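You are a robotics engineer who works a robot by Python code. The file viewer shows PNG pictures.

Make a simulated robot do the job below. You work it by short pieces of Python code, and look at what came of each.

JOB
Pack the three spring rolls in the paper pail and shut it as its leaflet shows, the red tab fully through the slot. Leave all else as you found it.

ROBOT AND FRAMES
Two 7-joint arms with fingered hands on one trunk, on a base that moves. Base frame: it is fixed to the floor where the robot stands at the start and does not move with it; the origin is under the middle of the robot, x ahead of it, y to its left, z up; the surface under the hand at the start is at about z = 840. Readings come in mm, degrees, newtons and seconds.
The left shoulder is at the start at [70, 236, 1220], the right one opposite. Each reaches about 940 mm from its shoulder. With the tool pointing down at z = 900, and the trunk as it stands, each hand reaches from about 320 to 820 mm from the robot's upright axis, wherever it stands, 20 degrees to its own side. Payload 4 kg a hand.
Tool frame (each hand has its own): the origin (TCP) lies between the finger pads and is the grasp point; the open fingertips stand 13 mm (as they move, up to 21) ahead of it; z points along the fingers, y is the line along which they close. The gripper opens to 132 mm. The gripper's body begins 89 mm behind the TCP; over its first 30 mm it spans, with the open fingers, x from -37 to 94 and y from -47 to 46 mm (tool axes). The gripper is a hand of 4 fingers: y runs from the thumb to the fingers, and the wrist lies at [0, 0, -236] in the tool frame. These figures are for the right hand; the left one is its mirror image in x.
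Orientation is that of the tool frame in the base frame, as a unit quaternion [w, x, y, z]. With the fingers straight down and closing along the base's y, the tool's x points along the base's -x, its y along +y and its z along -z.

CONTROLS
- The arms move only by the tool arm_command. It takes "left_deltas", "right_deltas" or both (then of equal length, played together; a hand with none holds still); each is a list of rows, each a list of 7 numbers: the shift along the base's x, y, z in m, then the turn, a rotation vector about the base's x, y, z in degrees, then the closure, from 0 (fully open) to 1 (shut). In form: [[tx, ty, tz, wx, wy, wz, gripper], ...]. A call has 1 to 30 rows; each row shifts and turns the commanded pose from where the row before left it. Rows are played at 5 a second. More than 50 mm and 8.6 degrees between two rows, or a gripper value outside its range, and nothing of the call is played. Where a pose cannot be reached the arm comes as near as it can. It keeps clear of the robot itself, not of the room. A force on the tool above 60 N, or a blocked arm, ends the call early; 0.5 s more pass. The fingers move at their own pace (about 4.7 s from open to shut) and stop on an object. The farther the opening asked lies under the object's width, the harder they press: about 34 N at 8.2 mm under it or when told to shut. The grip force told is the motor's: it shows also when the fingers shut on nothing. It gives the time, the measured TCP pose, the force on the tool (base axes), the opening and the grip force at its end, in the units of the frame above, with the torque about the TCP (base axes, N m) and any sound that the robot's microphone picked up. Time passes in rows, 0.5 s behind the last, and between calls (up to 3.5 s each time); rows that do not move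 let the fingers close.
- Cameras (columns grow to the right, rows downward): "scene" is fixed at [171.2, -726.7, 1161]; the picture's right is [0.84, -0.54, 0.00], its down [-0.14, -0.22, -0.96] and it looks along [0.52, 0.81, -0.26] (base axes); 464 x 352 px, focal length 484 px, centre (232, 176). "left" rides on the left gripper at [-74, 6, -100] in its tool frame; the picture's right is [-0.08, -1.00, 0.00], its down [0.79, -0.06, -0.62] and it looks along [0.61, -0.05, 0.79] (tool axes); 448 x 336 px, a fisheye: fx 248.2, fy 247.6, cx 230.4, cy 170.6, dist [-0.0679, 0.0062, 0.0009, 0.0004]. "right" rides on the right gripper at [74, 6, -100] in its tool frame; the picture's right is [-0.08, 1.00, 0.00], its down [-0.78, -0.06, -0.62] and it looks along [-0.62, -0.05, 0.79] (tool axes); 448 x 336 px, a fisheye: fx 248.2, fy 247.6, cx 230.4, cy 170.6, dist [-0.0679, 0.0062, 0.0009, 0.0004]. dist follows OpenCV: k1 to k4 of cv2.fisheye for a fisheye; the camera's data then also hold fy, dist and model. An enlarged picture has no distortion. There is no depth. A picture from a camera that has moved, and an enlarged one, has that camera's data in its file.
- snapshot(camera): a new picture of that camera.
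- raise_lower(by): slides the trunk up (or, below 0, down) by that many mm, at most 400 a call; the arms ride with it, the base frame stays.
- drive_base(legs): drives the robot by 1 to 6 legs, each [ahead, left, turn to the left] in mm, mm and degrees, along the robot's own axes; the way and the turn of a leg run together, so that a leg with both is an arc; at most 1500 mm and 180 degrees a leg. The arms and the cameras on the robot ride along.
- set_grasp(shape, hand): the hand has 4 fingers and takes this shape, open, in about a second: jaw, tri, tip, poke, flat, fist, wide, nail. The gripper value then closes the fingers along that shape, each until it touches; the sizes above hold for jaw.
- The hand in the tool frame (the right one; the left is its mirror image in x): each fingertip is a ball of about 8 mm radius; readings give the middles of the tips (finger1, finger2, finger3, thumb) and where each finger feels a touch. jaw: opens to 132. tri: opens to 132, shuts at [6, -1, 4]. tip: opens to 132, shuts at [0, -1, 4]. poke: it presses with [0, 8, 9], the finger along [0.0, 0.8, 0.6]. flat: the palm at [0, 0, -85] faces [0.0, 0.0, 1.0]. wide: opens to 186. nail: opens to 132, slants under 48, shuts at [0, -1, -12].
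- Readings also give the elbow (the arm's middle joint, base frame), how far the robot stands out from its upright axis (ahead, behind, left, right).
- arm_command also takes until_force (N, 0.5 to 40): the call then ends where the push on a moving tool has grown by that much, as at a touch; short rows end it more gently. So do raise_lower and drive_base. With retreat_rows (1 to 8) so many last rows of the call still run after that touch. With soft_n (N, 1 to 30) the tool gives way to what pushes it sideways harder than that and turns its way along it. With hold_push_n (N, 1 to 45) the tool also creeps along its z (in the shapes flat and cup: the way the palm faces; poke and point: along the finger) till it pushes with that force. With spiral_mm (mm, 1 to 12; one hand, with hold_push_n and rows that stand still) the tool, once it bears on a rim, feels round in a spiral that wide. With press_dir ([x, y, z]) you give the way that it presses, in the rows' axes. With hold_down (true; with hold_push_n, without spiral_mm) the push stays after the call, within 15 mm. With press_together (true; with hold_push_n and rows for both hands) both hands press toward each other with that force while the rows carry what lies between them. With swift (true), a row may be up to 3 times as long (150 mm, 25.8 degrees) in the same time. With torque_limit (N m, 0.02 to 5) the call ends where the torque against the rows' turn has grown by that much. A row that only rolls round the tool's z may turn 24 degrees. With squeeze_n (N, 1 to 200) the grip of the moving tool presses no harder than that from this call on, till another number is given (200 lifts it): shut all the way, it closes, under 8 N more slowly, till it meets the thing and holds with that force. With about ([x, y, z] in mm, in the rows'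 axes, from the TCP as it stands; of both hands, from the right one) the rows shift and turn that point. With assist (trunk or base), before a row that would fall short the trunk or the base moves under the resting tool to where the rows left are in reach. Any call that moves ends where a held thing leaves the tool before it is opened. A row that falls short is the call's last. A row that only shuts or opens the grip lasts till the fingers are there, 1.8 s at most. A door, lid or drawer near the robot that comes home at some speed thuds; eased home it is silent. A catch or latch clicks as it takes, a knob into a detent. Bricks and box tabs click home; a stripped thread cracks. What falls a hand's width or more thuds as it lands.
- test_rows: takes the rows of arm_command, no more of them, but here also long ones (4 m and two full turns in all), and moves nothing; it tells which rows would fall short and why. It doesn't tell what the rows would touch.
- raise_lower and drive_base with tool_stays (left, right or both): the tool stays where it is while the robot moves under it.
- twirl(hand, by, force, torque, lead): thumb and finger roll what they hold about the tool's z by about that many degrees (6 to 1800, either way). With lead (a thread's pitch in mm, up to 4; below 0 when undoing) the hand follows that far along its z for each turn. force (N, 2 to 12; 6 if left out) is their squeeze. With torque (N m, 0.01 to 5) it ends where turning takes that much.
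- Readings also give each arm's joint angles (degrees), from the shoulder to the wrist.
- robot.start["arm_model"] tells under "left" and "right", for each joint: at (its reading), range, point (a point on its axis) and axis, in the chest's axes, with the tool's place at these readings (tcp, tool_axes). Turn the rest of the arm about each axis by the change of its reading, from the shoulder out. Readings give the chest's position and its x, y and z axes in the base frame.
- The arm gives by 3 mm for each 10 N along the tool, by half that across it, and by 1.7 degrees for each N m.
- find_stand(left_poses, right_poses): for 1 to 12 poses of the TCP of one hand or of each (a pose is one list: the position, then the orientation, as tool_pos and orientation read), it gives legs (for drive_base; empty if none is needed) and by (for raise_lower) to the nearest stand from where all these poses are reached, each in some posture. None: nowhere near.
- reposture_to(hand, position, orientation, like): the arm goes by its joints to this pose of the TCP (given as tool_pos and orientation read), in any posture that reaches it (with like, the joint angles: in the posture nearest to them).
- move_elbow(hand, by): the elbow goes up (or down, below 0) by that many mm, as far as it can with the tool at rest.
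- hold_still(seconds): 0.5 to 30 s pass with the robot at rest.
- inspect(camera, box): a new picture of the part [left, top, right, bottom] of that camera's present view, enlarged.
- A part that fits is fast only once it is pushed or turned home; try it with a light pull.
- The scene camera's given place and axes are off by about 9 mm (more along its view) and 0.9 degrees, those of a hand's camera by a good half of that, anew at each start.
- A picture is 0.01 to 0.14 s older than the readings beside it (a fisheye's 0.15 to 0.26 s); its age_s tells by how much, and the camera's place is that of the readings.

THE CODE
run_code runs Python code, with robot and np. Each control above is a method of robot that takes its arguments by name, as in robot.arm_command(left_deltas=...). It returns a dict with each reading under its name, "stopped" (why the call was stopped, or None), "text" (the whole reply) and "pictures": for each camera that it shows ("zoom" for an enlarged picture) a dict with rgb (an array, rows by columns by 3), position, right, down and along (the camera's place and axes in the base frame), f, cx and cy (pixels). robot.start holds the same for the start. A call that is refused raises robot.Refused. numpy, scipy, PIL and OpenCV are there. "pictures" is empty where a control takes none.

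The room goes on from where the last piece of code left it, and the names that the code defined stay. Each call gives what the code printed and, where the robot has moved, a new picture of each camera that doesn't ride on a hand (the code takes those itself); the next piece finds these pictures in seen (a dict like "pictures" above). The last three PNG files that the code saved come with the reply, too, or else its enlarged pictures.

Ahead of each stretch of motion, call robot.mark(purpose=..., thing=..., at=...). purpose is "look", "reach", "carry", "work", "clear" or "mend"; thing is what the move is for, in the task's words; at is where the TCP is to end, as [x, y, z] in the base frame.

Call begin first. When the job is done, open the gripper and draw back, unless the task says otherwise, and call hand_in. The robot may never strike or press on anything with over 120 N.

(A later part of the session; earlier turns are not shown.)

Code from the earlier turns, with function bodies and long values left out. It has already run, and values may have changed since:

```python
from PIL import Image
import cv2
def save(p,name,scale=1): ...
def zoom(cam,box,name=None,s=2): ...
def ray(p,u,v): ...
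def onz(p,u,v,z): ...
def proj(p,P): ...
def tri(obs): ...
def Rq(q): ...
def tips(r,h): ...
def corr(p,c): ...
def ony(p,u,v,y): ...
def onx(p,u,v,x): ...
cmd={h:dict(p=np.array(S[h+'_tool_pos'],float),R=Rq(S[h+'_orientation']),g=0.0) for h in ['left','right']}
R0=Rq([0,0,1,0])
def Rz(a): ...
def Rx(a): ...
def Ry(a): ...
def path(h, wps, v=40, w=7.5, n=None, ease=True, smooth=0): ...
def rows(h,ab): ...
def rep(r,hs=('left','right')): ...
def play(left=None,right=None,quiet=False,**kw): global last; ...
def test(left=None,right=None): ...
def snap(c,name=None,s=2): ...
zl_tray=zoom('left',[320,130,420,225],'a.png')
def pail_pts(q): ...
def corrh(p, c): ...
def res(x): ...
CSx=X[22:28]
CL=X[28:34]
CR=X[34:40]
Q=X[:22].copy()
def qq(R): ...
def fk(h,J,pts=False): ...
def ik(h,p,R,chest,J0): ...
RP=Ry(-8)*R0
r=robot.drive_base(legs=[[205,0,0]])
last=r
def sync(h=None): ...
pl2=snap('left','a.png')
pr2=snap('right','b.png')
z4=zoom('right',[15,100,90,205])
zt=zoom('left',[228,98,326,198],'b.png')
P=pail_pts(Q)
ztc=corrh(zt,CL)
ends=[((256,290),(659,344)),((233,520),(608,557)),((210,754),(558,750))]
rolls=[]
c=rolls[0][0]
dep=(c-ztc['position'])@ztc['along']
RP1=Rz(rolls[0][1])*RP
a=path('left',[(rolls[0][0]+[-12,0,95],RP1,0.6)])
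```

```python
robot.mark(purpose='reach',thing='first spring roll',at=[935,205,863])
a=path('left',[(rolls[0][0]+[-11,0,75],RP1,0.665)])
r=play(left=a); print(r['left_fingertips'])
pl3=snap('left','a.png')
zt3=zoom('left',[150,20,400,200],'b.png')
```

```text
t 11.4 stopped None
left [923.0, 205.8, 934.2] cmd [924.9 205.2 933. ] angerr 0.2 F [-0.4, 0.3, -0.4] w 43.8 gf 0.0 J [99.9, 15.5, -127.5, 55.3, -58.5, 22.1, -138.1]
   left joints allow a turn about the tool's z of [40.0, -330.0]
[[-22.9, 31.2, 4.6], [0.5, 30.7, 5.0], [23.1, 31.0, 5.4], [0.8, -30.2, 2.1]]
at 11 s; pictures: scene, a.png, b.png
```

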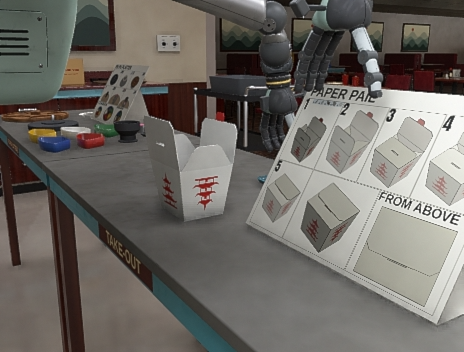

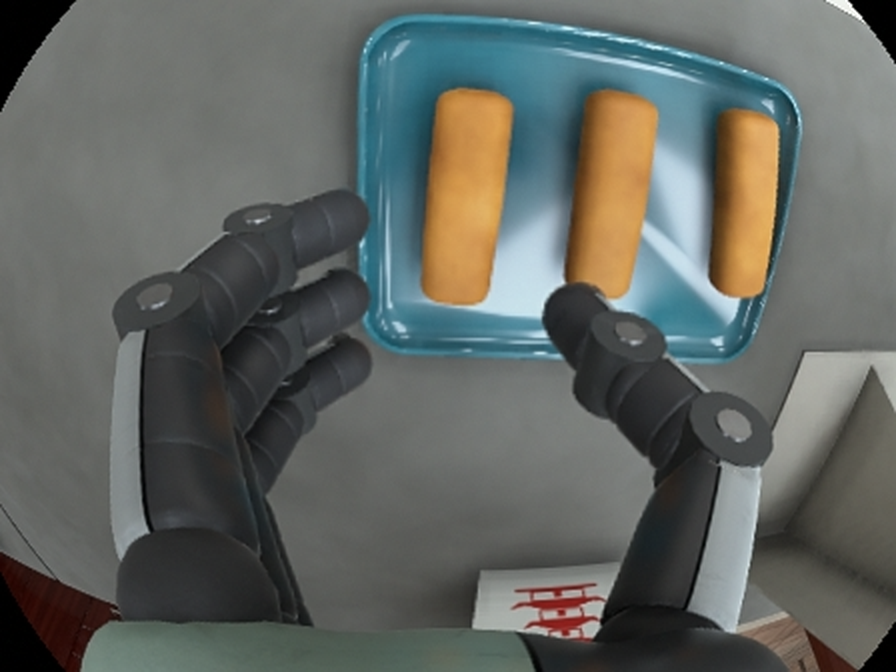

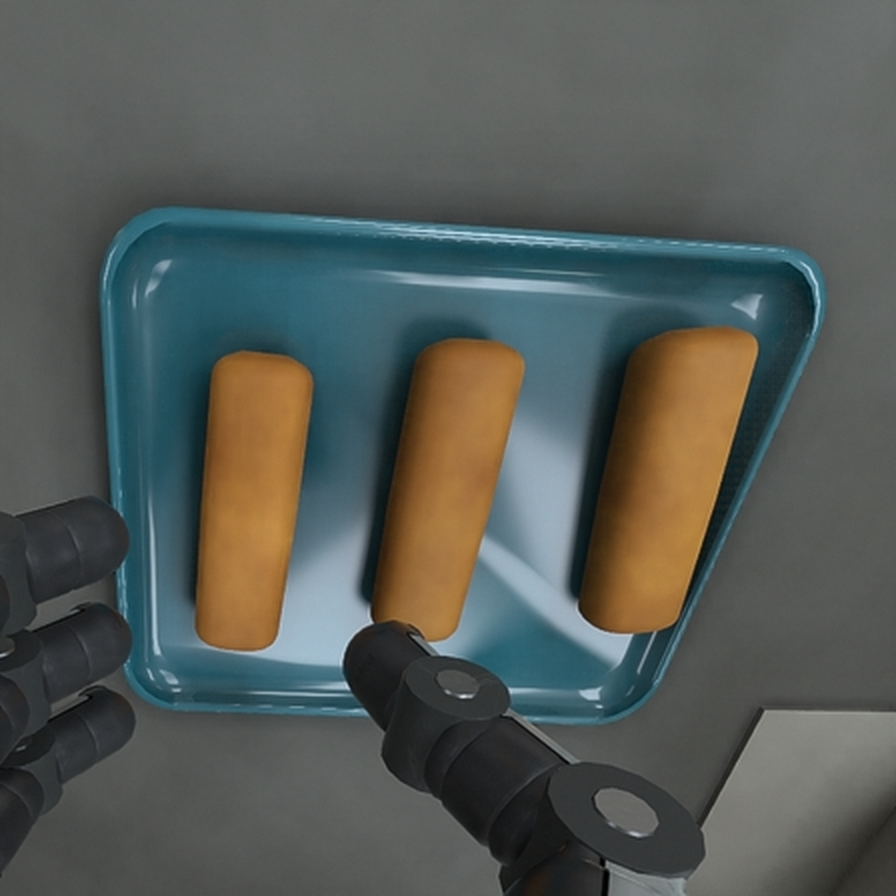

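```python
def tool_pt(h,r,p,u,v,xt):
    o,d=ray(p,u,v);R=Rq(r[h+'_orientation']);o=R.inv().apply(o-np.array(r[h+'_tool_pos']));d=R.inv().apply(d)
    return o+d*(xt-o[0])/d[0]
pc=corrh(pl3,CL)
for n,uv,xt in [('PIP',(155,297),-33),('DIP',(258,215),-32),('tip1',(338,217),-23),('tip2',(343,294),0),('tip3',(349,359),23),('thIP1',(733,425),-12),('thIP2',(630,334),-11),('thtip',(574,312),0),('PIPout',(114,308),-31),('thout',(772,440),-10)]:
    print(n,tool_pt('left',last,pc,uv[0]/2,uv[1]/2,xt),tool_pt('left',last,pl3,uv[0]/2,uv[1]/2,xt))
z3c=corrh(zt3,CL)
e3=[((236,645),(262,353)),((413,637),(472,341)),((628,622),(698,332))]
for (a_,b_),(a0,b0) in zip(e3,ends):
    A=onz(z3c,a_[0]/2,a_[1]/2,859);B=onz(z3c,b_[0]/2,b_[1]/2,859)
    print((A+B)/2,np.linalg.norm(B-A),np.degrees(np.arctan2(*(B-A)[[1,0]])), tri([(z3c,a_[0]/2,a_[1]/2),(ztc,a0[0]/2,a0[1]/2)])[0],tri([(z3c,b_[0]/2,b_[1]/2),(ztc,b0[0]/2,b0[1]/2)])[0])
print('rim',tri([(z3c,812/2,257/2),(ztc,580/2,826/2)]),tri([(z3c,125/2,222/2),(ztc,805/2,180/2)]),tri([(z3c,640/2,710/2),(ztc,58/2,792/2)]))
print([onz(z3c,u/2,v/2,853) for u,v in [(745,505),(108,450)]])
zh=zoom('scene',[235,70,325,160],'a.png')
```

```text
PIP [-33.   51.1 -45.3] [-33.   52.2 -42. ]
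DIP [-32.   44.4 -11.8] [-32.   45.2  -8.7]
tip1 [-23.   31.2   7.3] [-23.   31.8  10.3]
tip2 [ 0.  31.   7.8] [ 0.  31.7 10.7]
tip3 [23.  30.7  7.9] [23.  31.4 10.7]
thIP1 [-12.  -53.6 -46.2] [-12.  -52.9 -43.6]
thIP2 [-11.  -38.3 -17.1] [-11.  -37.7 -14.4]
thtip [  0.  -31.7   6.4] [  0. -31.   9.]
PIPout [-31.   61.1 -46.1] [-31.   62.2 -42.8]
thout [-10.  -64.5 -48.9] [-10.  -63.8 -46.3]
[935.6 202.7 859. ] 87.66759782017621 -4.151027016583934 [890.7 206.3 855.6] [980.5 200.4 856.3]
[939.1 144.  859. ] 87.55966370576242 -1.469647455679178 [894.3 144.9 855.1] [983.7 143.7 857.9]
[943.6  77.4 859. ] 84.84857885531488 6.5211212610553515 [899.3  69.5 852.7] [986.2  84.3 859.8]
rim (array([1003.9,   49.7,  847.2]), [np.float64(0.30285170297890546), np.float64(0.3028517029789914)]) (array([1008.6,  236.3,  842. ]), [np.float64(0.795041363306664), np.float64(0.7950413633066116)]) (array([861.3,  50.2, 849.7]), [np.float64(1.1902095107421822), np.float64(1.1902095107421613)])
[array([939.3,  44.4, 853. ]), array([953.3, 244.8, 853. ])]
at 11 s; pictures: a.png
```

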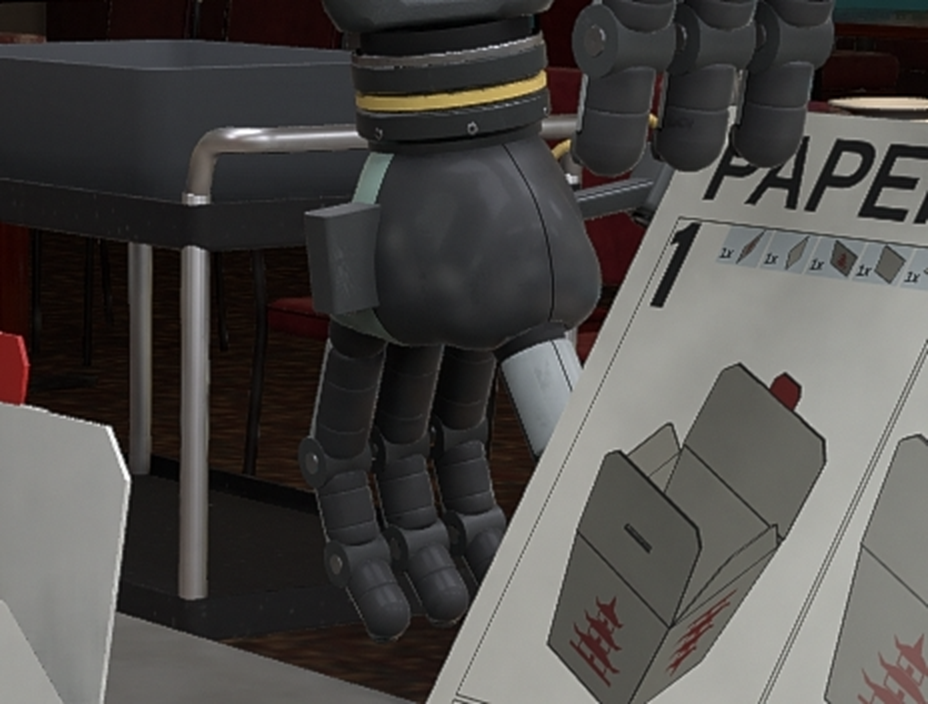

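```python
def hold(h,n,g=None): return [(cmd[h]['p'],cmd[h]['R'],cmd[h]['g'] if g is None else g)]*n
r=play(left=path('left',[([936,203,861.5],RP1,0.665)],v=25))
if not r['stopped'] and abs(r['left_force'][2])<5:
    r=play(left=hold('left',2,1.0),squeeze_n=6); print(r['left_fingertips'])
    pl4=snap('left','a.png')
```

```text
t 12.9 stopped None
left [935.8, 203.3, 863.8] cmd [936.  203.  861.5] angerr 0.2 F [-0.5, 0.4, 2.2] w 42.1 gf 0.0 J [90.7, 9.6, -131.0, 42.1, -53.0, 24.7, -139.9]
   left_touch [None, None, [26.6, 31.4, 12.4], None]
   left joints allow a turn about the tool's z of [40.0, -360.0]
t 15.2 stopped None
left [934.9, 204.2, 862.4] cmd [936.  203.  861.5] angerr 0.4 F [-0.3, -0.2, 1.2] w 23.6 gf 5.8 J [90.7, 9.8, -131.0, 42.5, -53.0, 24.5, -139.9]
   left_mean force [-0.02, 0.49, 1.64]
   left_touch [[-23.8, 10.7, 5.1], [0.5, 11.7, 5.0], [26.3, 15.8, 9.4], [0.0, -12.8, 3.3]]
   right_mean force [-0.02, 0.19, -0.17]
   left joints allow a turn about the tool's z of [40.0, -360.0]
[[-23.8, 17.8, 4.9], [0.5, 19.0, 5.1], [23.4, 20.1, 4.8], [0.6, -19.3, 2.8]]
at 15 s; pictures: scene, a.png
```

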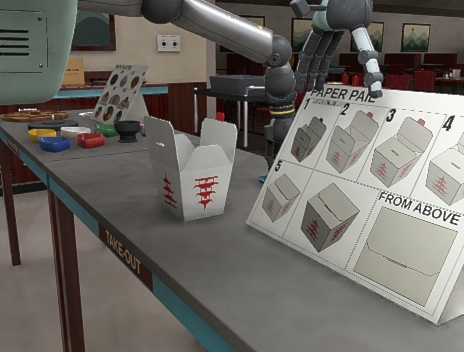

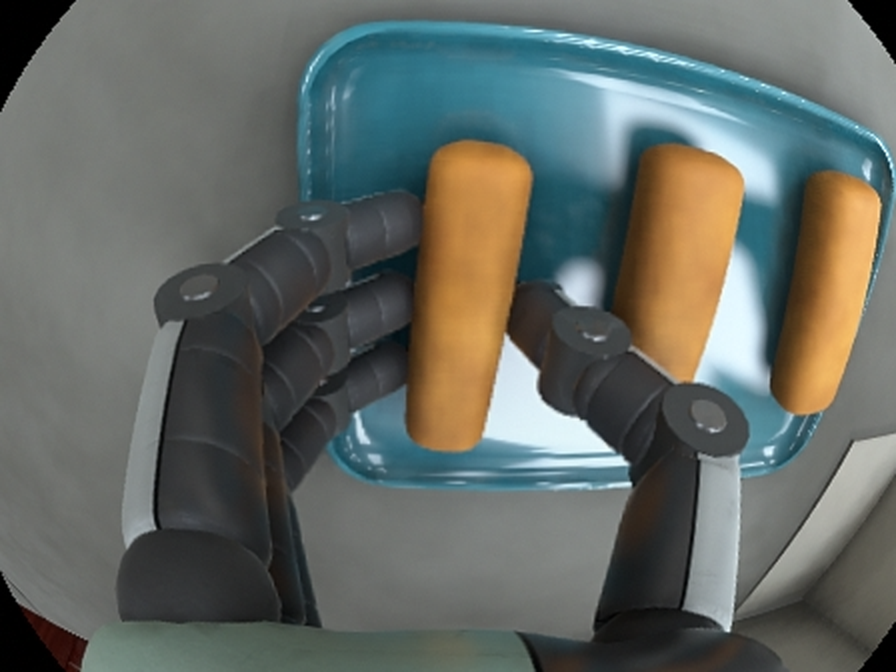

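```python
pc=corrh(pl4,CL)
for n,uv,xt in [('PIP',(198,287),-33),('DIP',(311,214),-32),('thIP1',(708,415),-12),('thIP2',(594,333),-11),('PIPout',(154,302),-31),('thout',(748,428),-10),('linkout',(122,520),-27),('thlink',(738,560),-5),('rollL',(418,270),-8),('rollR',(518,280),-8)]:
    print(n,tool_pt('left',last,pc,uv[0]/2,uv[1]/2,xt))
for a_,b_ in [((800,408),(843,174)),((445,447),(482,143))]:
    A=onz(pc,a_[0]/2,a_[1]/2,860);B=onz(pc,b_[0]/2,b_[1]/2,860);print((A+B)/2,np.linalg.norm(B-A),np.degrees(np.arctan2(*(B-A)[[1,0]])))
print(onz(pc,694/2,148/2,860))
```

```text
PIP [-33.   43.7 -40.4]
DIP [-32.   32.2  -9.1]
thIP1 [-12.  -49.6 -41.8]
thIP2 [-11.  -30.5 -15.9]
PIPout [-31.   52.6 -42.4]
thout [-10.  -60.6 -43.7]
linkout [-27.   39.8 -80.7]
thlink [ -5.  -49.9 -71.4]
rollL [-8.  10.3 11.1]
rollR [ -8.  -15.9   9.6]
[943.2  81.9 860. ] 88.05237345551055 8.294574370643867
[935.  202.6 860. ] 89.86981528088035 -5.435549873290679
[983.6 145.5 860. ]
at 15 s; pictures: none, as the robot has not moved
```

```python
from scipy.optimize import minimize
def seg(a,b,r0,r1,n=4): return [np.r_[np.array(a)+(np.array(b)-np.array(a))*t,r0+(r1-r0)*t] for t in np.linspace(0,1,n)]
def hand_sph(h,PIP=(43.7,-42),DIP=(32.2,-10.5),TIP=(19,5),T1=(-49.6,-43),T2=(-30.5,-17),TT=(-19.3,2.8)):
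    s=[];m=-1 if h=='left' else 1
    for x in (-23,0,23):
        s+=seg([x,29,-88],[x,*PIP],10,10)+seg([x,*PIP],[x,*DIP],10,9.5)+seg([x,*DIP],[x,*TIP],9,8)
    s+=seg([0,-36,-88],[0,*T1],11,11)+seg([0,*T1],[0,*T2],11,10)+seg([0,*T2],[0,*TT],10,8.5)
    for a in np.radians(np.arange(0,360,30)):
        s.append(np.array([22*np.cos(a),31*np.sin(a),-104,16])); s.append(np.array([16*np.cos(a),16*np.sin(a),-150,16])); s.append(np.array([16*np.cos(a),16*np.sin(a),-180,16]))
    for u,hh in [(92,108),(75,91),(64,100),(82,120)]:
        for y in (-6,18): s.append(np.array([m*u,y,-hh,2]))
    s+=seg([m*35,6,-108],[m*70,6,-108],5,5)
    for hh in (112,147):
        for y in (-6,14): s.append(np.array([-m*66,y,-hh,1]));s.append(np.array([-m*52,y,-hh,1]))
    return np.array(s)
def poly_d(Pn,poly):
    poly=np.array(poly);n=np.cross(poly[1]-poly[0],poly[2]-poly[1]);n/=np.linalg.norm(n)
    d=(Pn-poly[0])@n;ins=np.ones(len(Pn),bool);de=np.full(len(Pn),1e9)
    for i in range(len(poly)):
        a,b=poly[i],poly[(i+1)%len(poly)];e=b-a
        ins&=(Pn-a)@np.cross(n,e)>=0
        t=np.clip((Pn-a)@e/(e@e),0,1);de=np.minimum(de,np.linalg.norm(Pn-a-t[:,None]*e,axis=1))
    return d,ins,de,n
def pail_polys(q):
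    P=pail_pts(q);g=lambda *k:[P[i] for i in k]
    d=P['tabtip']-(P['tabL']+P['tabR'])/2
    return dict(wF=g('footFL','footFR','rimFR','rimFL'),wB=g('footBL','footBR','rimBR','rimBL'),wL=g('footFL','footBL','rimBL','rimFL'),wR=g('footFR','footBR','rimBR','rimFR'),
      sL=g('rimFL','rimBL','sideBL','sideFL'),sR=g('rimFR','rimBR','sideBR','sideFR'),fF=g('rimFL','rimFR','big2FR','bigFR','bigFL','big2FL'),fB=g('rimBL','rimBR','big2BR','bigBR','bigBL','big2BL'),tab=[P['tabL'],P['tabR'],P['tabR']+d,P['tabL']+d])
PP=pail_polys(Q)
def clear_in(W,rad):
    o={}
    for k,poly in PP.items():
        d,ins,de,n=poly_d(W,poly);sg=np.sign((np.array([Q[0],Q[1],950])-poly[0])@n)
        o[k]=np.where(ins,d*sg,de)-rad-1.2
    return o
HS=hand_sph('left')
axr=RP1.inv().apply(Rz(-4).apply([1,0,0]));cr_=np.array([0,-2,5.])
RS=np.array([np.r_[cr_+axr*t,14] for t in (-34,0,34)])
AS=np.vstack([HS,RS])
def pose(x,yaw): return x[:3],Rx(x[3])*Ry(x[4])*Rz(yaw)*R0
for yaw in (90,75,60,45,30,15,0,120,150,180):
    best=None
    for x0 in ([616,130,960,0,0],[610,130,960,8,15],[625,130,960,8,-15]):
        def con(x):
            p,R=pose(x,yaw);W=p+R.apply(AS[:,:3]);return np.concatenate(list(clear_in(W,AS[:,3]).values()))-1.5
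        f=minimize(lambda x:(x[:3]+pose(x,yaw)[1].apply(cr_))[2]*0.3,x0,constraints=dict(type='ineq',fun=con),method='SLSQP',bounds=[(590,650),(100,160),(860,1000),(-25,25),(-25,25)])
        if con(f.x).min()>-0.1 and (best is None or f.fun<best.fun): best=f
    if best is not None: print(yaw,best.x,round(best.fun/0.3))
```

```text
90 [627.  128.2 903.2   0.7 -14.1] 899
75 [633.8 117.  905.5  -4.5 -18.8] 901
60 [632.6 116.4 901.2  -3.7 -13.7] 897
45 [626.4 126.7 894.7   7.8  -6.9] 890
30 [608.7 131.9 923.    7.9   3.2] 918
15 [610.7 130.  930.8  -9.5  -1.3] 926
120 [612.  130.  902.9  16.6  11.4] 898
at 15 s; pictures: none, as the robot has not moved
```

```python
def best_pose(tx,ty,AS=AS,m=1.5):
    R=Rx(tx)*Ry(ty)*Rz(90)*R0
    con=lambda x:np.concatenate(list(clear_in(x+R.apply(AS[:,:3]),AS[:,3]).values()))-m
    f=minimize(lambda x:x[2]*0.3+0.001*(x[1]-129)**2,[616,130,960],constraints=dict(type='ineq',fun=con),method='SLSQP');return f.x,R
for ty in (-12,0,10): print(ty,best_pose(5,ty)[0])
D1,RD1=best_pose(5,-12)
a=path('left',[([933,202,925],RP1,1),([810,175,1075],Rx(3)*Ry(-10)*Rz(48)*R0,1),([670,135,1092],Rx(5)*Ry(-12)*Rz(86)*R0,1),([D1[0]+3,129,1070],RD1,1),([D1[0],129,1025],RD1,1)],smooth=0.8)
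print(len(a),[round(min(v.min() for v in {k:np.where(ins,abs(d),de)-AS[:,3] for k,(d,ins,de,n) in {k:poly_d(p+R.apply(AS[:,:3]),po) for k,po in PP.items()}.items()}.values())) for p,R,g in a])
t=test(left=a)
if t.startswith('every'):
    robot.mark(purpose='carry',thing='first spring roll into the pail',at=D1.round().tolist())
    r=play(left=a); pl5=snap('left','a.png'); z=zoom('scene',[115,20,300,230],'b.png')
```

```text
-12 [625.3 129.  907. ]
0 [615.1 129.  914.8]
10 [606.6 129.  911.4]
18 [161, 160, 155, 140, 127, 116, 113, 101, 90, 71, 49, 33, 25, 29, 34, 34, 29, 21]
every row is in reach
left fingertips at the last pose, as now bent (base frame): [[606.0, 153.0, 1019.0], [605.0, 130.0, 1017.0], [604.0, 107.0, 1015.0], [643.0, 129.0, 1027.0]]
t 20.0 stopped None
left [623.2, 128.6, 1025.3] cmd [ 625.3  129.  1025. ] angerr 0.1 F [-0.7, 0.0, -0.8] w 22.3 gf 6.2 J [124.4, 24.5, -118.5, 133.7, -67.6, 3.6, 13.6]
   left_touch [[-22.8, 11.1, 5.2], [0.1, 12.1, 5.5], [23.0, 12.7, 4.6], [-0.2, -13.2, 3.3]]
   left joints allow a turn about the tool's z of [190.0, -160.0]
at 20 s; pictures: scene, a.png, b.png
```

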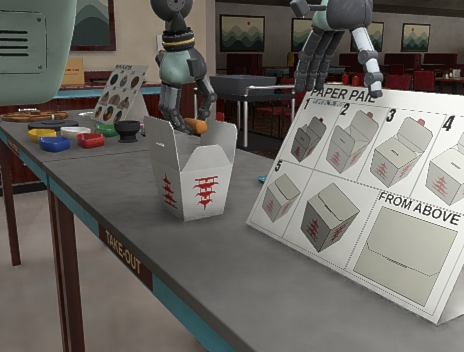

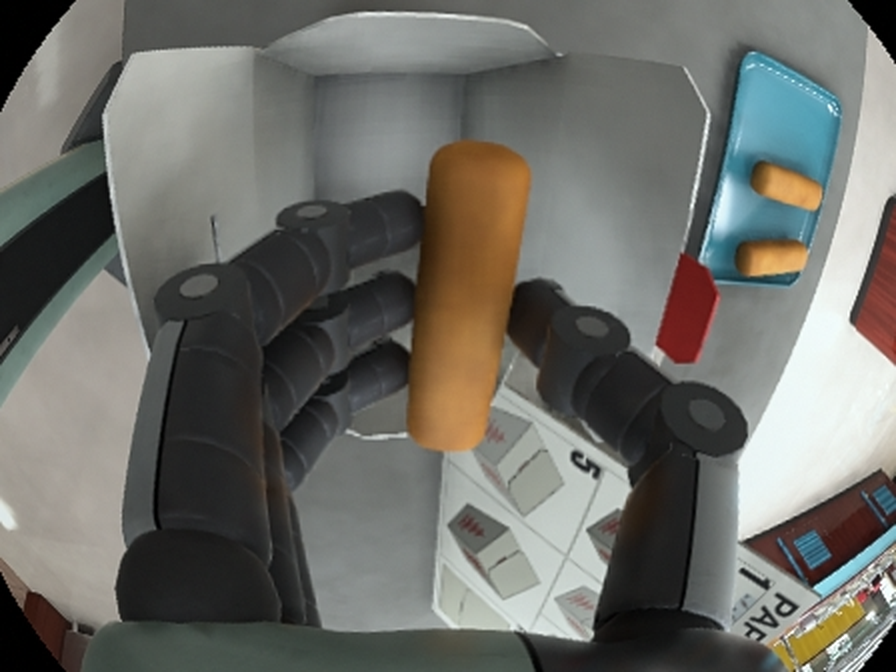

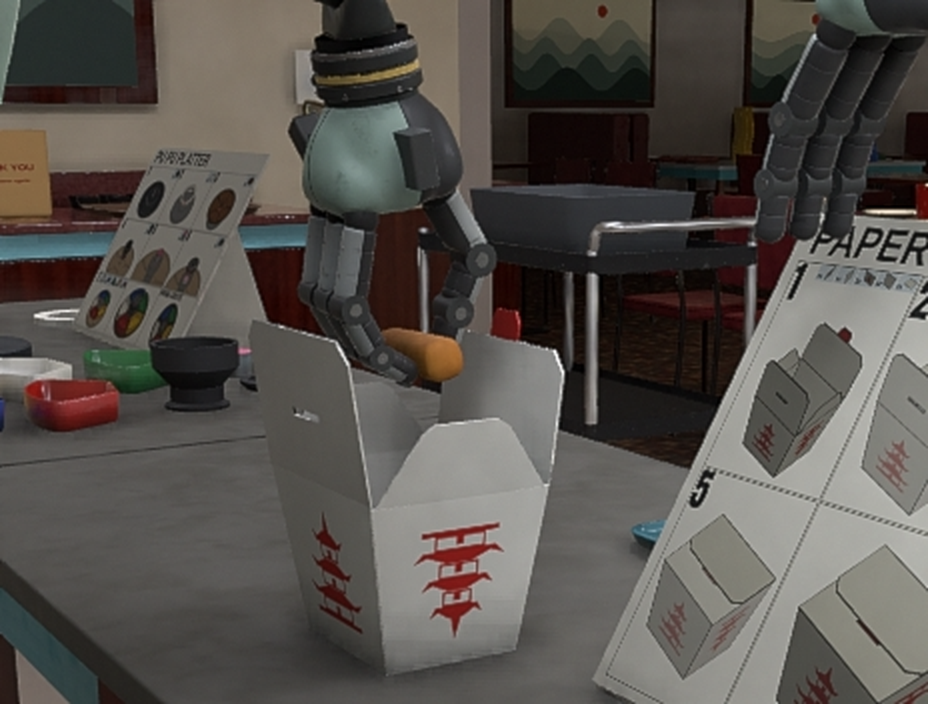

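```python
def overlay(p,pc,name,polys=None,pts=(),s=2):
    im=np.array(Image.fromarray(p['rgb'].astype(np.uint8)).resize((p['rgb'].shape[1]*s,p['rgb'].shape[0]*s),Image.LANCZOS))
    for po in (polys or PP).values():
        for i in range(len(po)):
            a,b=np.array(po[i]),np.array(po[(i+1)%len(po)])
            for t in np.linspace(0,1,10):
                W=a+(b-a)*t
                if (W-pc['position'])@pc['along']<5: continue
                u=proj(pc,W)*s
                if np.all(abs(u)<5000): cv2.circle(im,(int(round(u[0])),int(round(u[1]))),1,(0,255,0),-1)
    for W in pts:
        u=proj(pc,W)*s;cv2.circle(im,(int(round(u[0])),int(round(u[1]))),3,(255,0,255),-1)
    Image.fromarray(im).save(name)
overlay(pl5,corrh(pl5,CL),'a.png',pts=tips(last,'left'))
overlay(z,corr(z,CSx),'b.png',pts=np.vstack([tips(last,'left'),tips(last,'right')]))
zl5=zoom('left',[50,0,365,200],'c.png'); r5=last
```

```text
at 20 s; pictures: a.png, b.png, c.png
```

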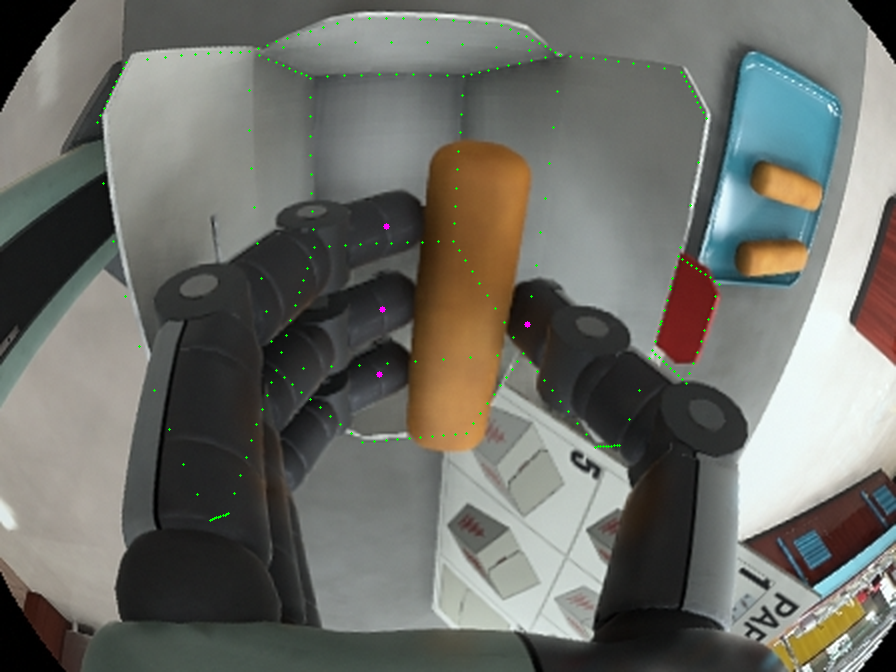

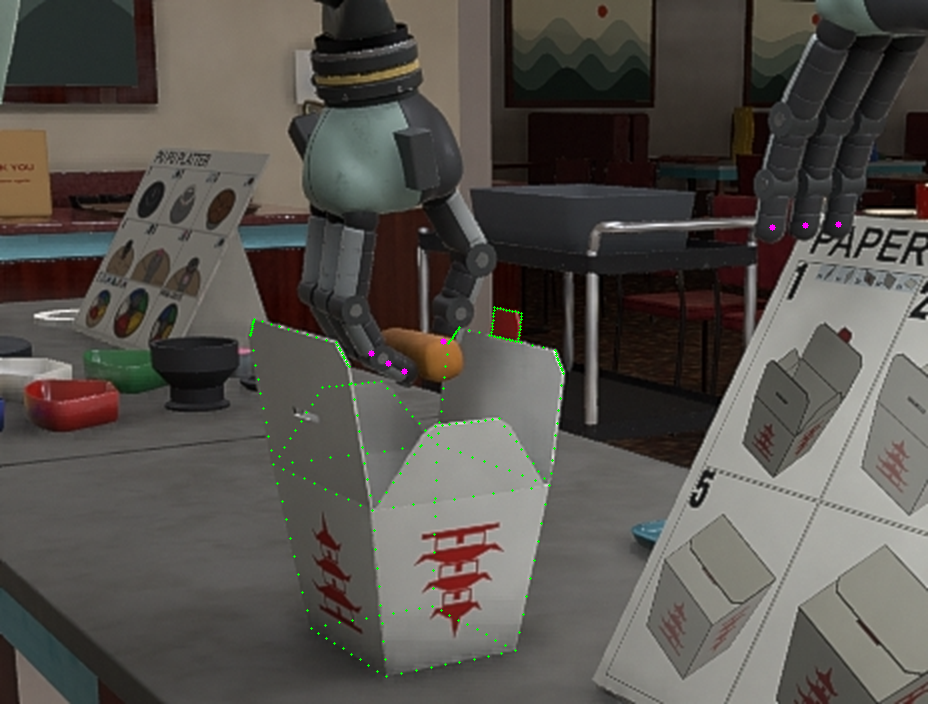

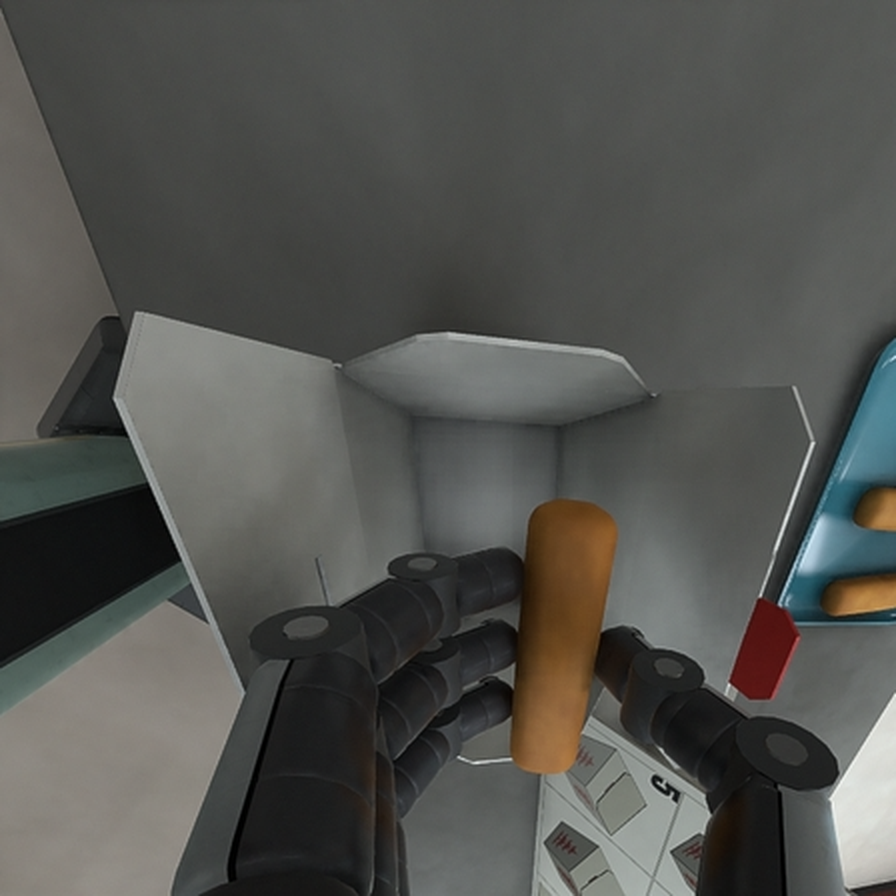

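```python
r=play(left=path('left',[([627.5,129.5,908],RD1,1)],v=25))
pl6=snap('left','a.png')
if not r['stopped'] and np.linalg.norm(r['left_force'])<4:
    r=play(left=hold('left',2,0.765)); pl7=snap('left','b.png'); z=zoom('scene',[115,70,300,230]); overlay(z,corr(z,CSx),'c.png')
```

```text
t 21.7 stopped None
left [625.5, 131.2, 909.8] cmd [627.5 129.5 908. ] angerr 0.2 F [-0.8, 0.7, -1.1] w 22.3 gf 6.3 J [109.0, 20.1, -127.4, 127.7, -62.4, -14.0, 11.4]
   left_touch [[-23.0, 10.9, 4.8], [-0.3, 11.2, 4.7], [23.7, 13.0, 4.9], [-0.5, -13.0, 3.0]]
   left joints allow a turn about the tool's z of [190.0, -160.0]
t 23.4 stopped None
left [625.6, 131.1, 910.2] cmd [627.5 129.5 908. ] angerr 0.2 F [0.0, 0.4, 0.7] w 30.1 gf 0.0 J [109.1, 20.1, -127.4, 127.7, -62.4, -14.0, 11.4]
   left_mean force [-0.2, 0.08, -0.39]
   left_touch [None, None, [21.9, 57.8, -43.1], [0.7, -62.4, -39.0]]
   right_mean force [-0.04, 0.04, -0.04]
   left joints allow a turn about the tool's z of [190.0, -160.0]
at 23 s; pictures: scene, a.png, b.png, c.png
```

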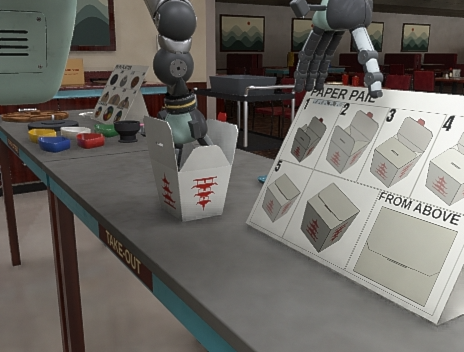

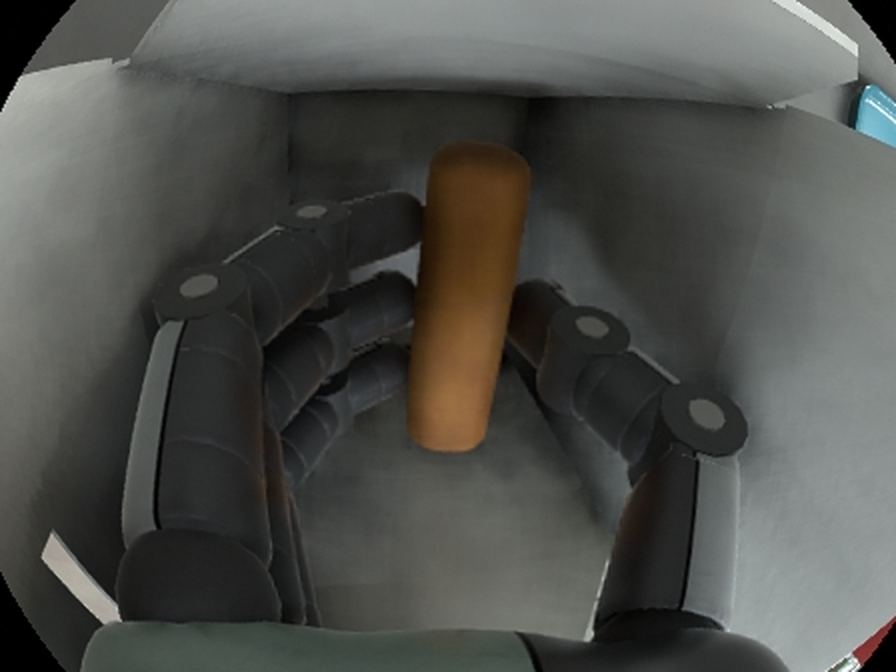

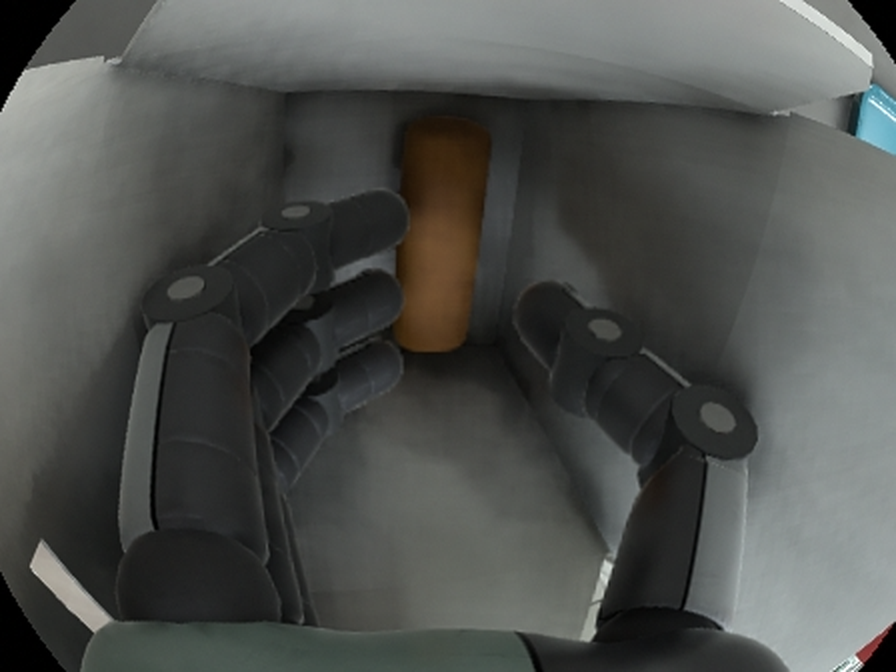

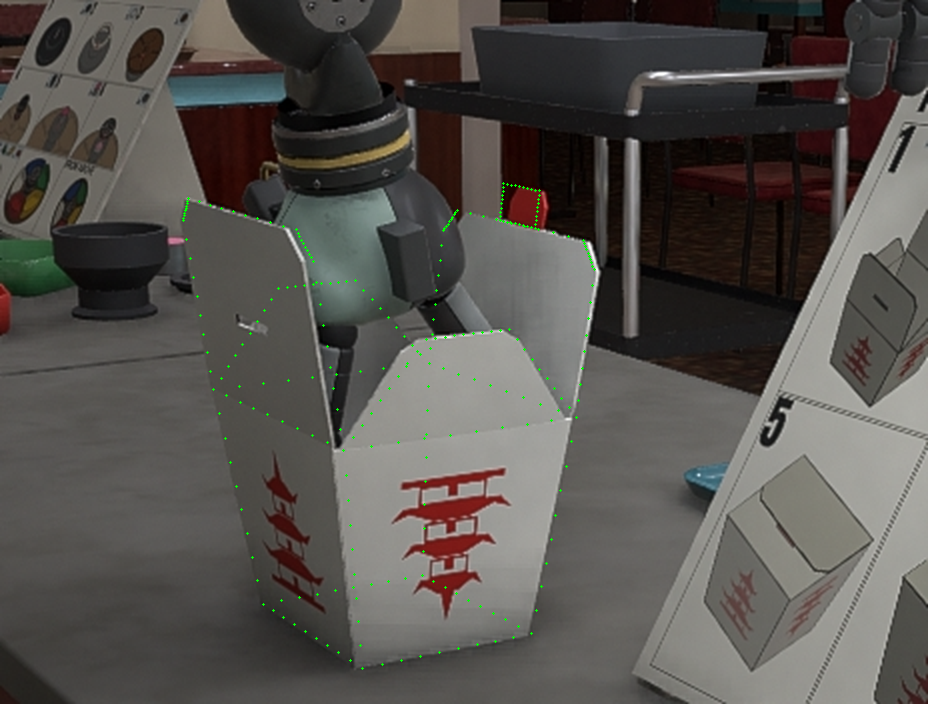

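```python
RP2=Rz(-1.7)*RP
RM=Rx(3)*Ry(-10)*Rz(48)*R0
a=hold('left',1,0.82)
cmd['left']['g']=0.82
a+=path('left',[([626,130,990],RD1,0.82),([630,130,1070],RD1,0.8),([670,135,1090],Rx(5)*Ry(-12)*Rz(86)*R0,0.76),([810,150,1070],RM,0.7),([932,145,935],RP2,0.7),([940,144.5,864],RP2,0.7)],smooth=0.8)
t=test(left=a)
if t.startswith('every'):
    robot.mark(purpose='reach',thing='second spring roll',at=[940,144,864])
    r=play(left=a); pl8=snap('left','a.png'); z=zoom('scene',[115,70,300,230]); overlay(z,corr(z,CSx),'c.png')
```

```text
every row is in reach
left fingertips at the last pose, as now bent (base frame): [[962.0, 166.0, 863.0], [939.0, 168.0, 860.0], [916.0, 169.0, 857.0], [937.0, 121.0, 862.0]]
t 28.8 stopped None
left [941.2, 145.0, 864.4] cmd [940.  144.5 864. ] angerr 0.3 F [0.6, 0.2, -0.2] w 37.8 gf 0.1 J [88.9, 0.7, -133.2, 34.4, -54.1, 27.9, -135.1]
   left joints allow a turn about the tool's z of [50.0, -320.0]
at 29 s; pictures: scene, a.png, c.png
```

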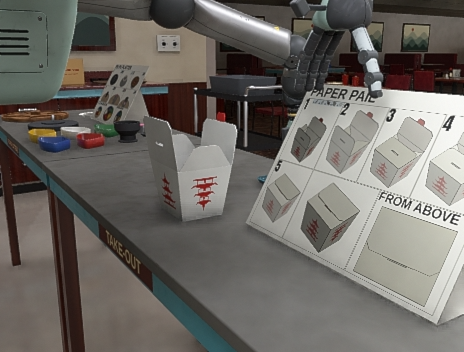

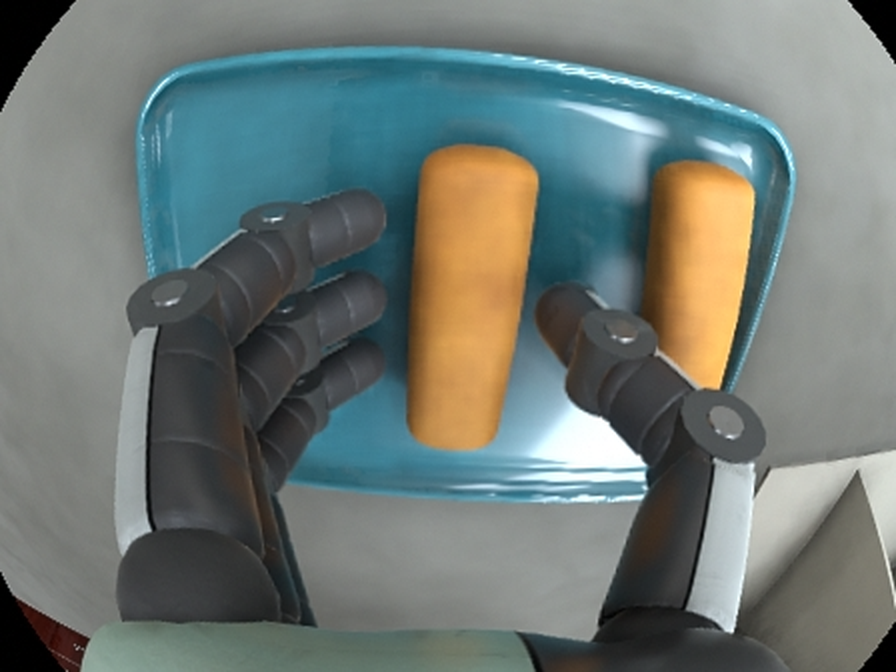

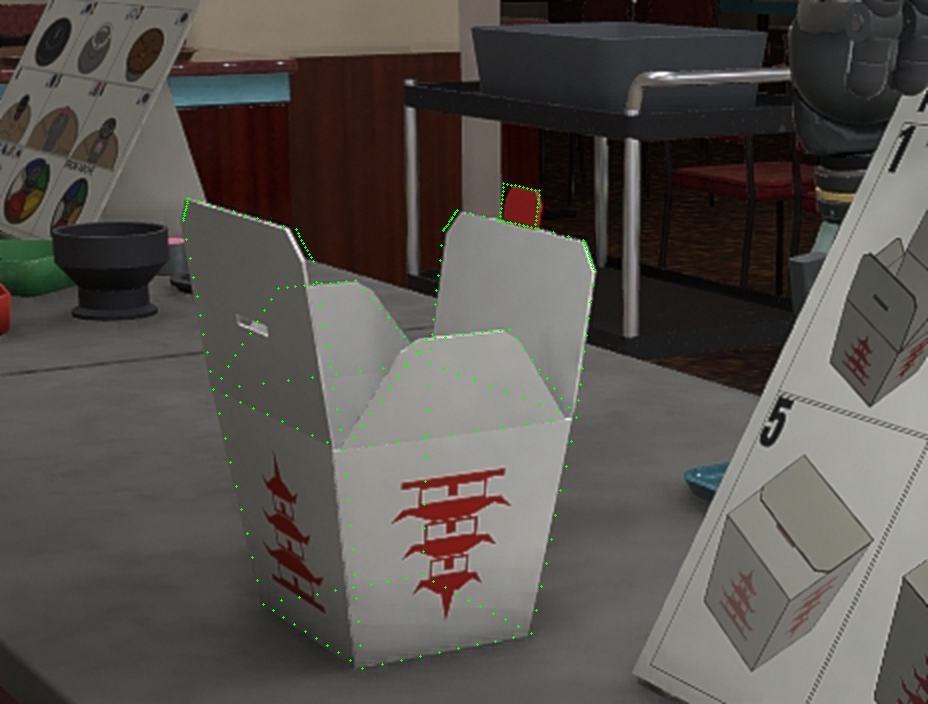

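```python
print('roll1 at',onz(corrh(pl7,CL),440/2,235/2,856))
r=play(left=hold('left',2,1.0),squeeze_n=6); w=r['left_gripper_width']
pl9=snap('left'); pc=corrh(pl9,CL); save(pl9,'b.png',2)
RD2=Rx(5)*Ry(10)*Rz(88.5)*R0
a=path('left',[([937,145,925],RP2,1),([810,145,1075],Rx(3)*Ry(0)*Rz(48)*R0,1),([660,132,1092],Rx(5)*Ry(8)*Rz(86)*R0,1),([611,129,1070],RD2,1),([608,129,1025],RD2,1),([608,128.5,921],RD2,1)],smooth=0.8)
t=test(left=a)
if t.startswith('every') and 18<w<32:
    robot.mark(purpose='carry',thing='second spring roll into the pail',at=[607,129,921])
    r=play(left=a); pl10=snap('left','a.png'); z=zoom('scene',[115,70,300,230]); overlay(z,corr(z,CSx),'c.png')
```

```text
roll1 at [629.9 134.4 856. ]
t 30.9 stopped None
left [939.3, 147.0, 864.6] cmd [940.  144.5 864. ] angerr 0.4 F [-0.4, -0.5, 0.1] w 22.8 gf 6.1 J [89.3, 1.7, -132.3, 36.4, -54.2, 26.4, -134.7]
   left_mean force [-0.11, -0.28, 0.05]
   left_touch [[-22.8, 12.3, 5.1], [0.2, 12.7, 4.3], [22.8, 12.7, 4.4], [0.8, -12.0, 2.9]]
   right_mean force [0.0, -0.07, -0.16]
   left joints allow a turn about the tool's z of [50.0, -330.0]
every row is in reach
left fingertips at the last pose, as now bent (base frame): [[587.0, 153.0, 922.0], [586.0, 130.0, 920.0], [585.0, 107.0, 918.0], [625.0, 129.0, 916.0]]
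t 36.2 stopped None
left [605.7, 129.1, 920.2] cmd [608.  128.5 921. ] angerr 0.3 F [-0.3, 0.2, -0.5] w 21.7 gf 6.3 J [108.5, 21.6, -124.8, 115.3, -63.2, 14.2, -2.2]
   left_touch [[-23.0, 12.2, 4.8], [0.1, 12.3, 4.3], [22.9, 12.8, 4.8], [-0.4, -12.6, 3.2]]
   left joints allow a turn about the tool's z of [170.0, -180.0]
at 36 s; pictures: scene, b.png, a.png, c.png
```

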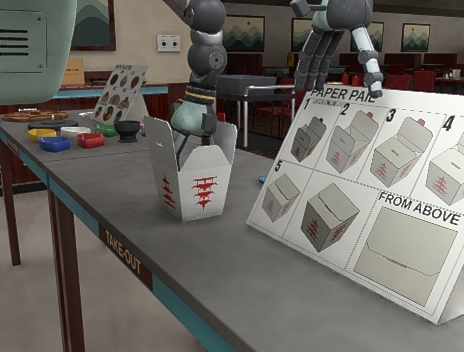

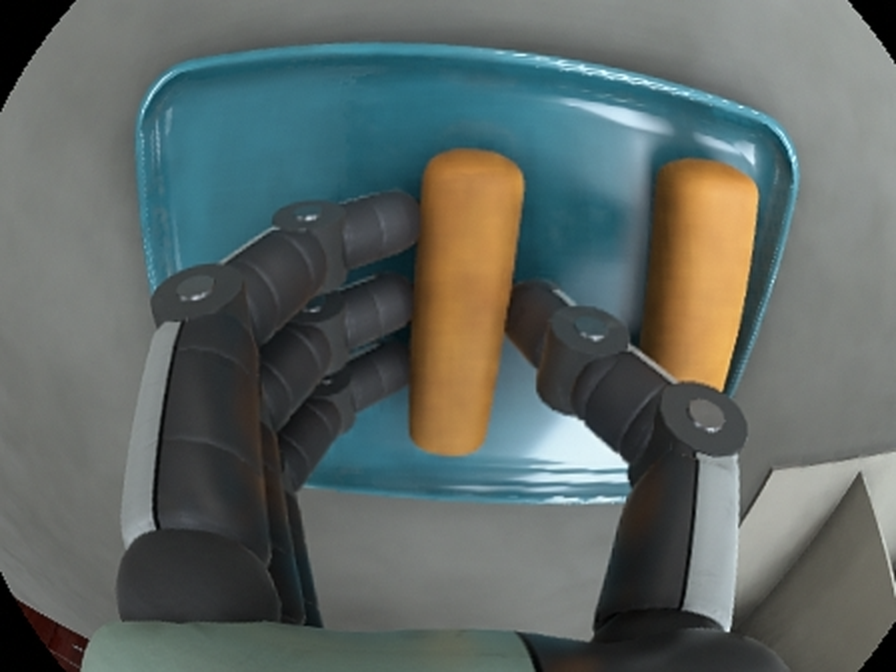

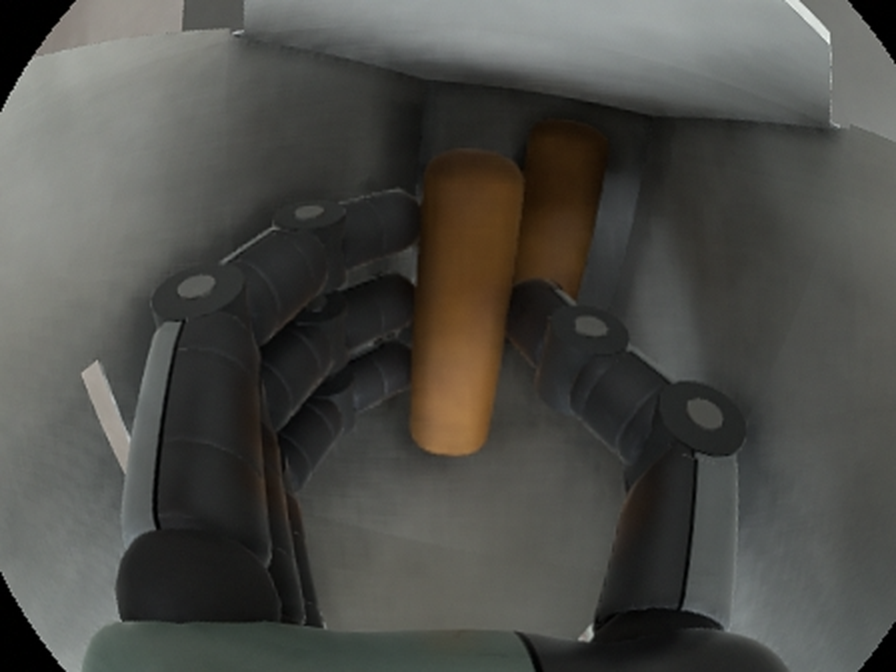

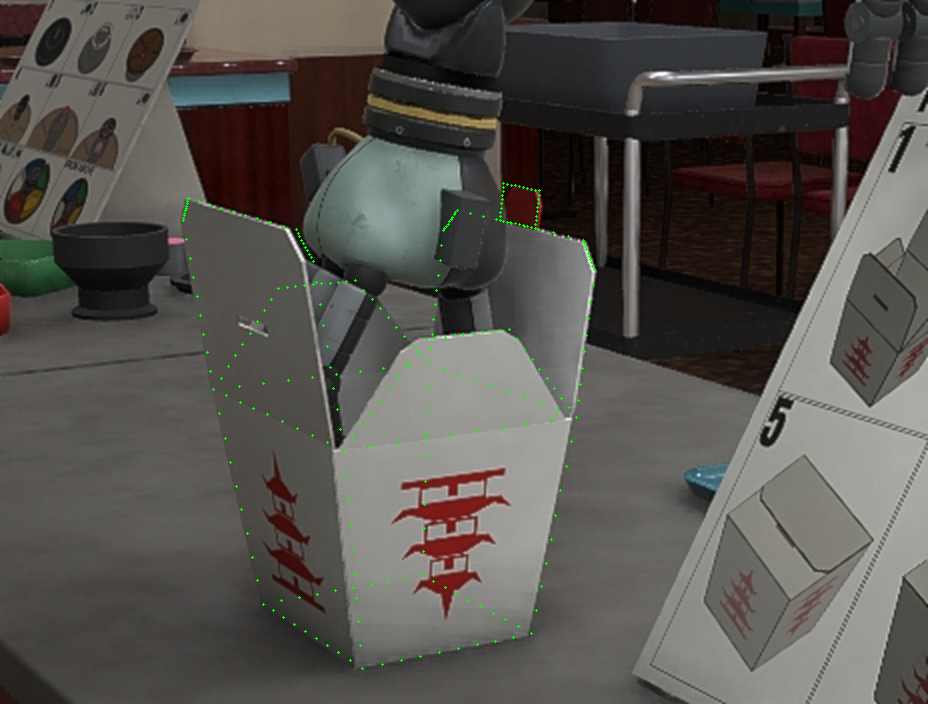

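```python
r=play(left=hold('left',2,0.775)); pl11=snap('left','a.png')
pc=corrh(pl9,CL)
print('roll3 far end',onz(pc,708/2,163/2,859),'mid',onz(pc,700/2,270/2,858),onz(pc,687/2,350/2,858))
for zz in (850,855,860): print(zz,onz(pc,780/2,270/2,zz),onz(z3c,745/2,505/2,zz),onz(ztc,400/2,831/2,zz))
```

```text
t 37.5 stopped None
left [605.5, 128.7, 920.6] cmd [608.  128.5 921. ] angerr 0.1 F [0.6, 0.1, 0.5] w 27.8 gf 0.0 J [108.5, 21.6, -124.7, 115.3, -63.2, 14.2, -2.2]
   left_mean force [-0.05, -0.12, -0.22]
   right_mean force [0.01, 0.15, 0.18]
   left joints allow a turn about the tool's z of [170.0, -180.0]
roll3 far end [986.2  85.7 859. ] mid [955.5  81.3 858. ] [929.5  78.5 858. ]
850 [956.4  44.2 850. ] [938.7  41.9 850. ] [954.7  45.8 850. ]
855 [958.   48.4 855. ] [939.8  46.1 855. ] [953.2  50.4 855. ]
860 [959.6  52.7 860. ] [940.8  50.3 860. ] [951.6  54.9 860. ]
at 38 s; pictures: scene, a.png
```

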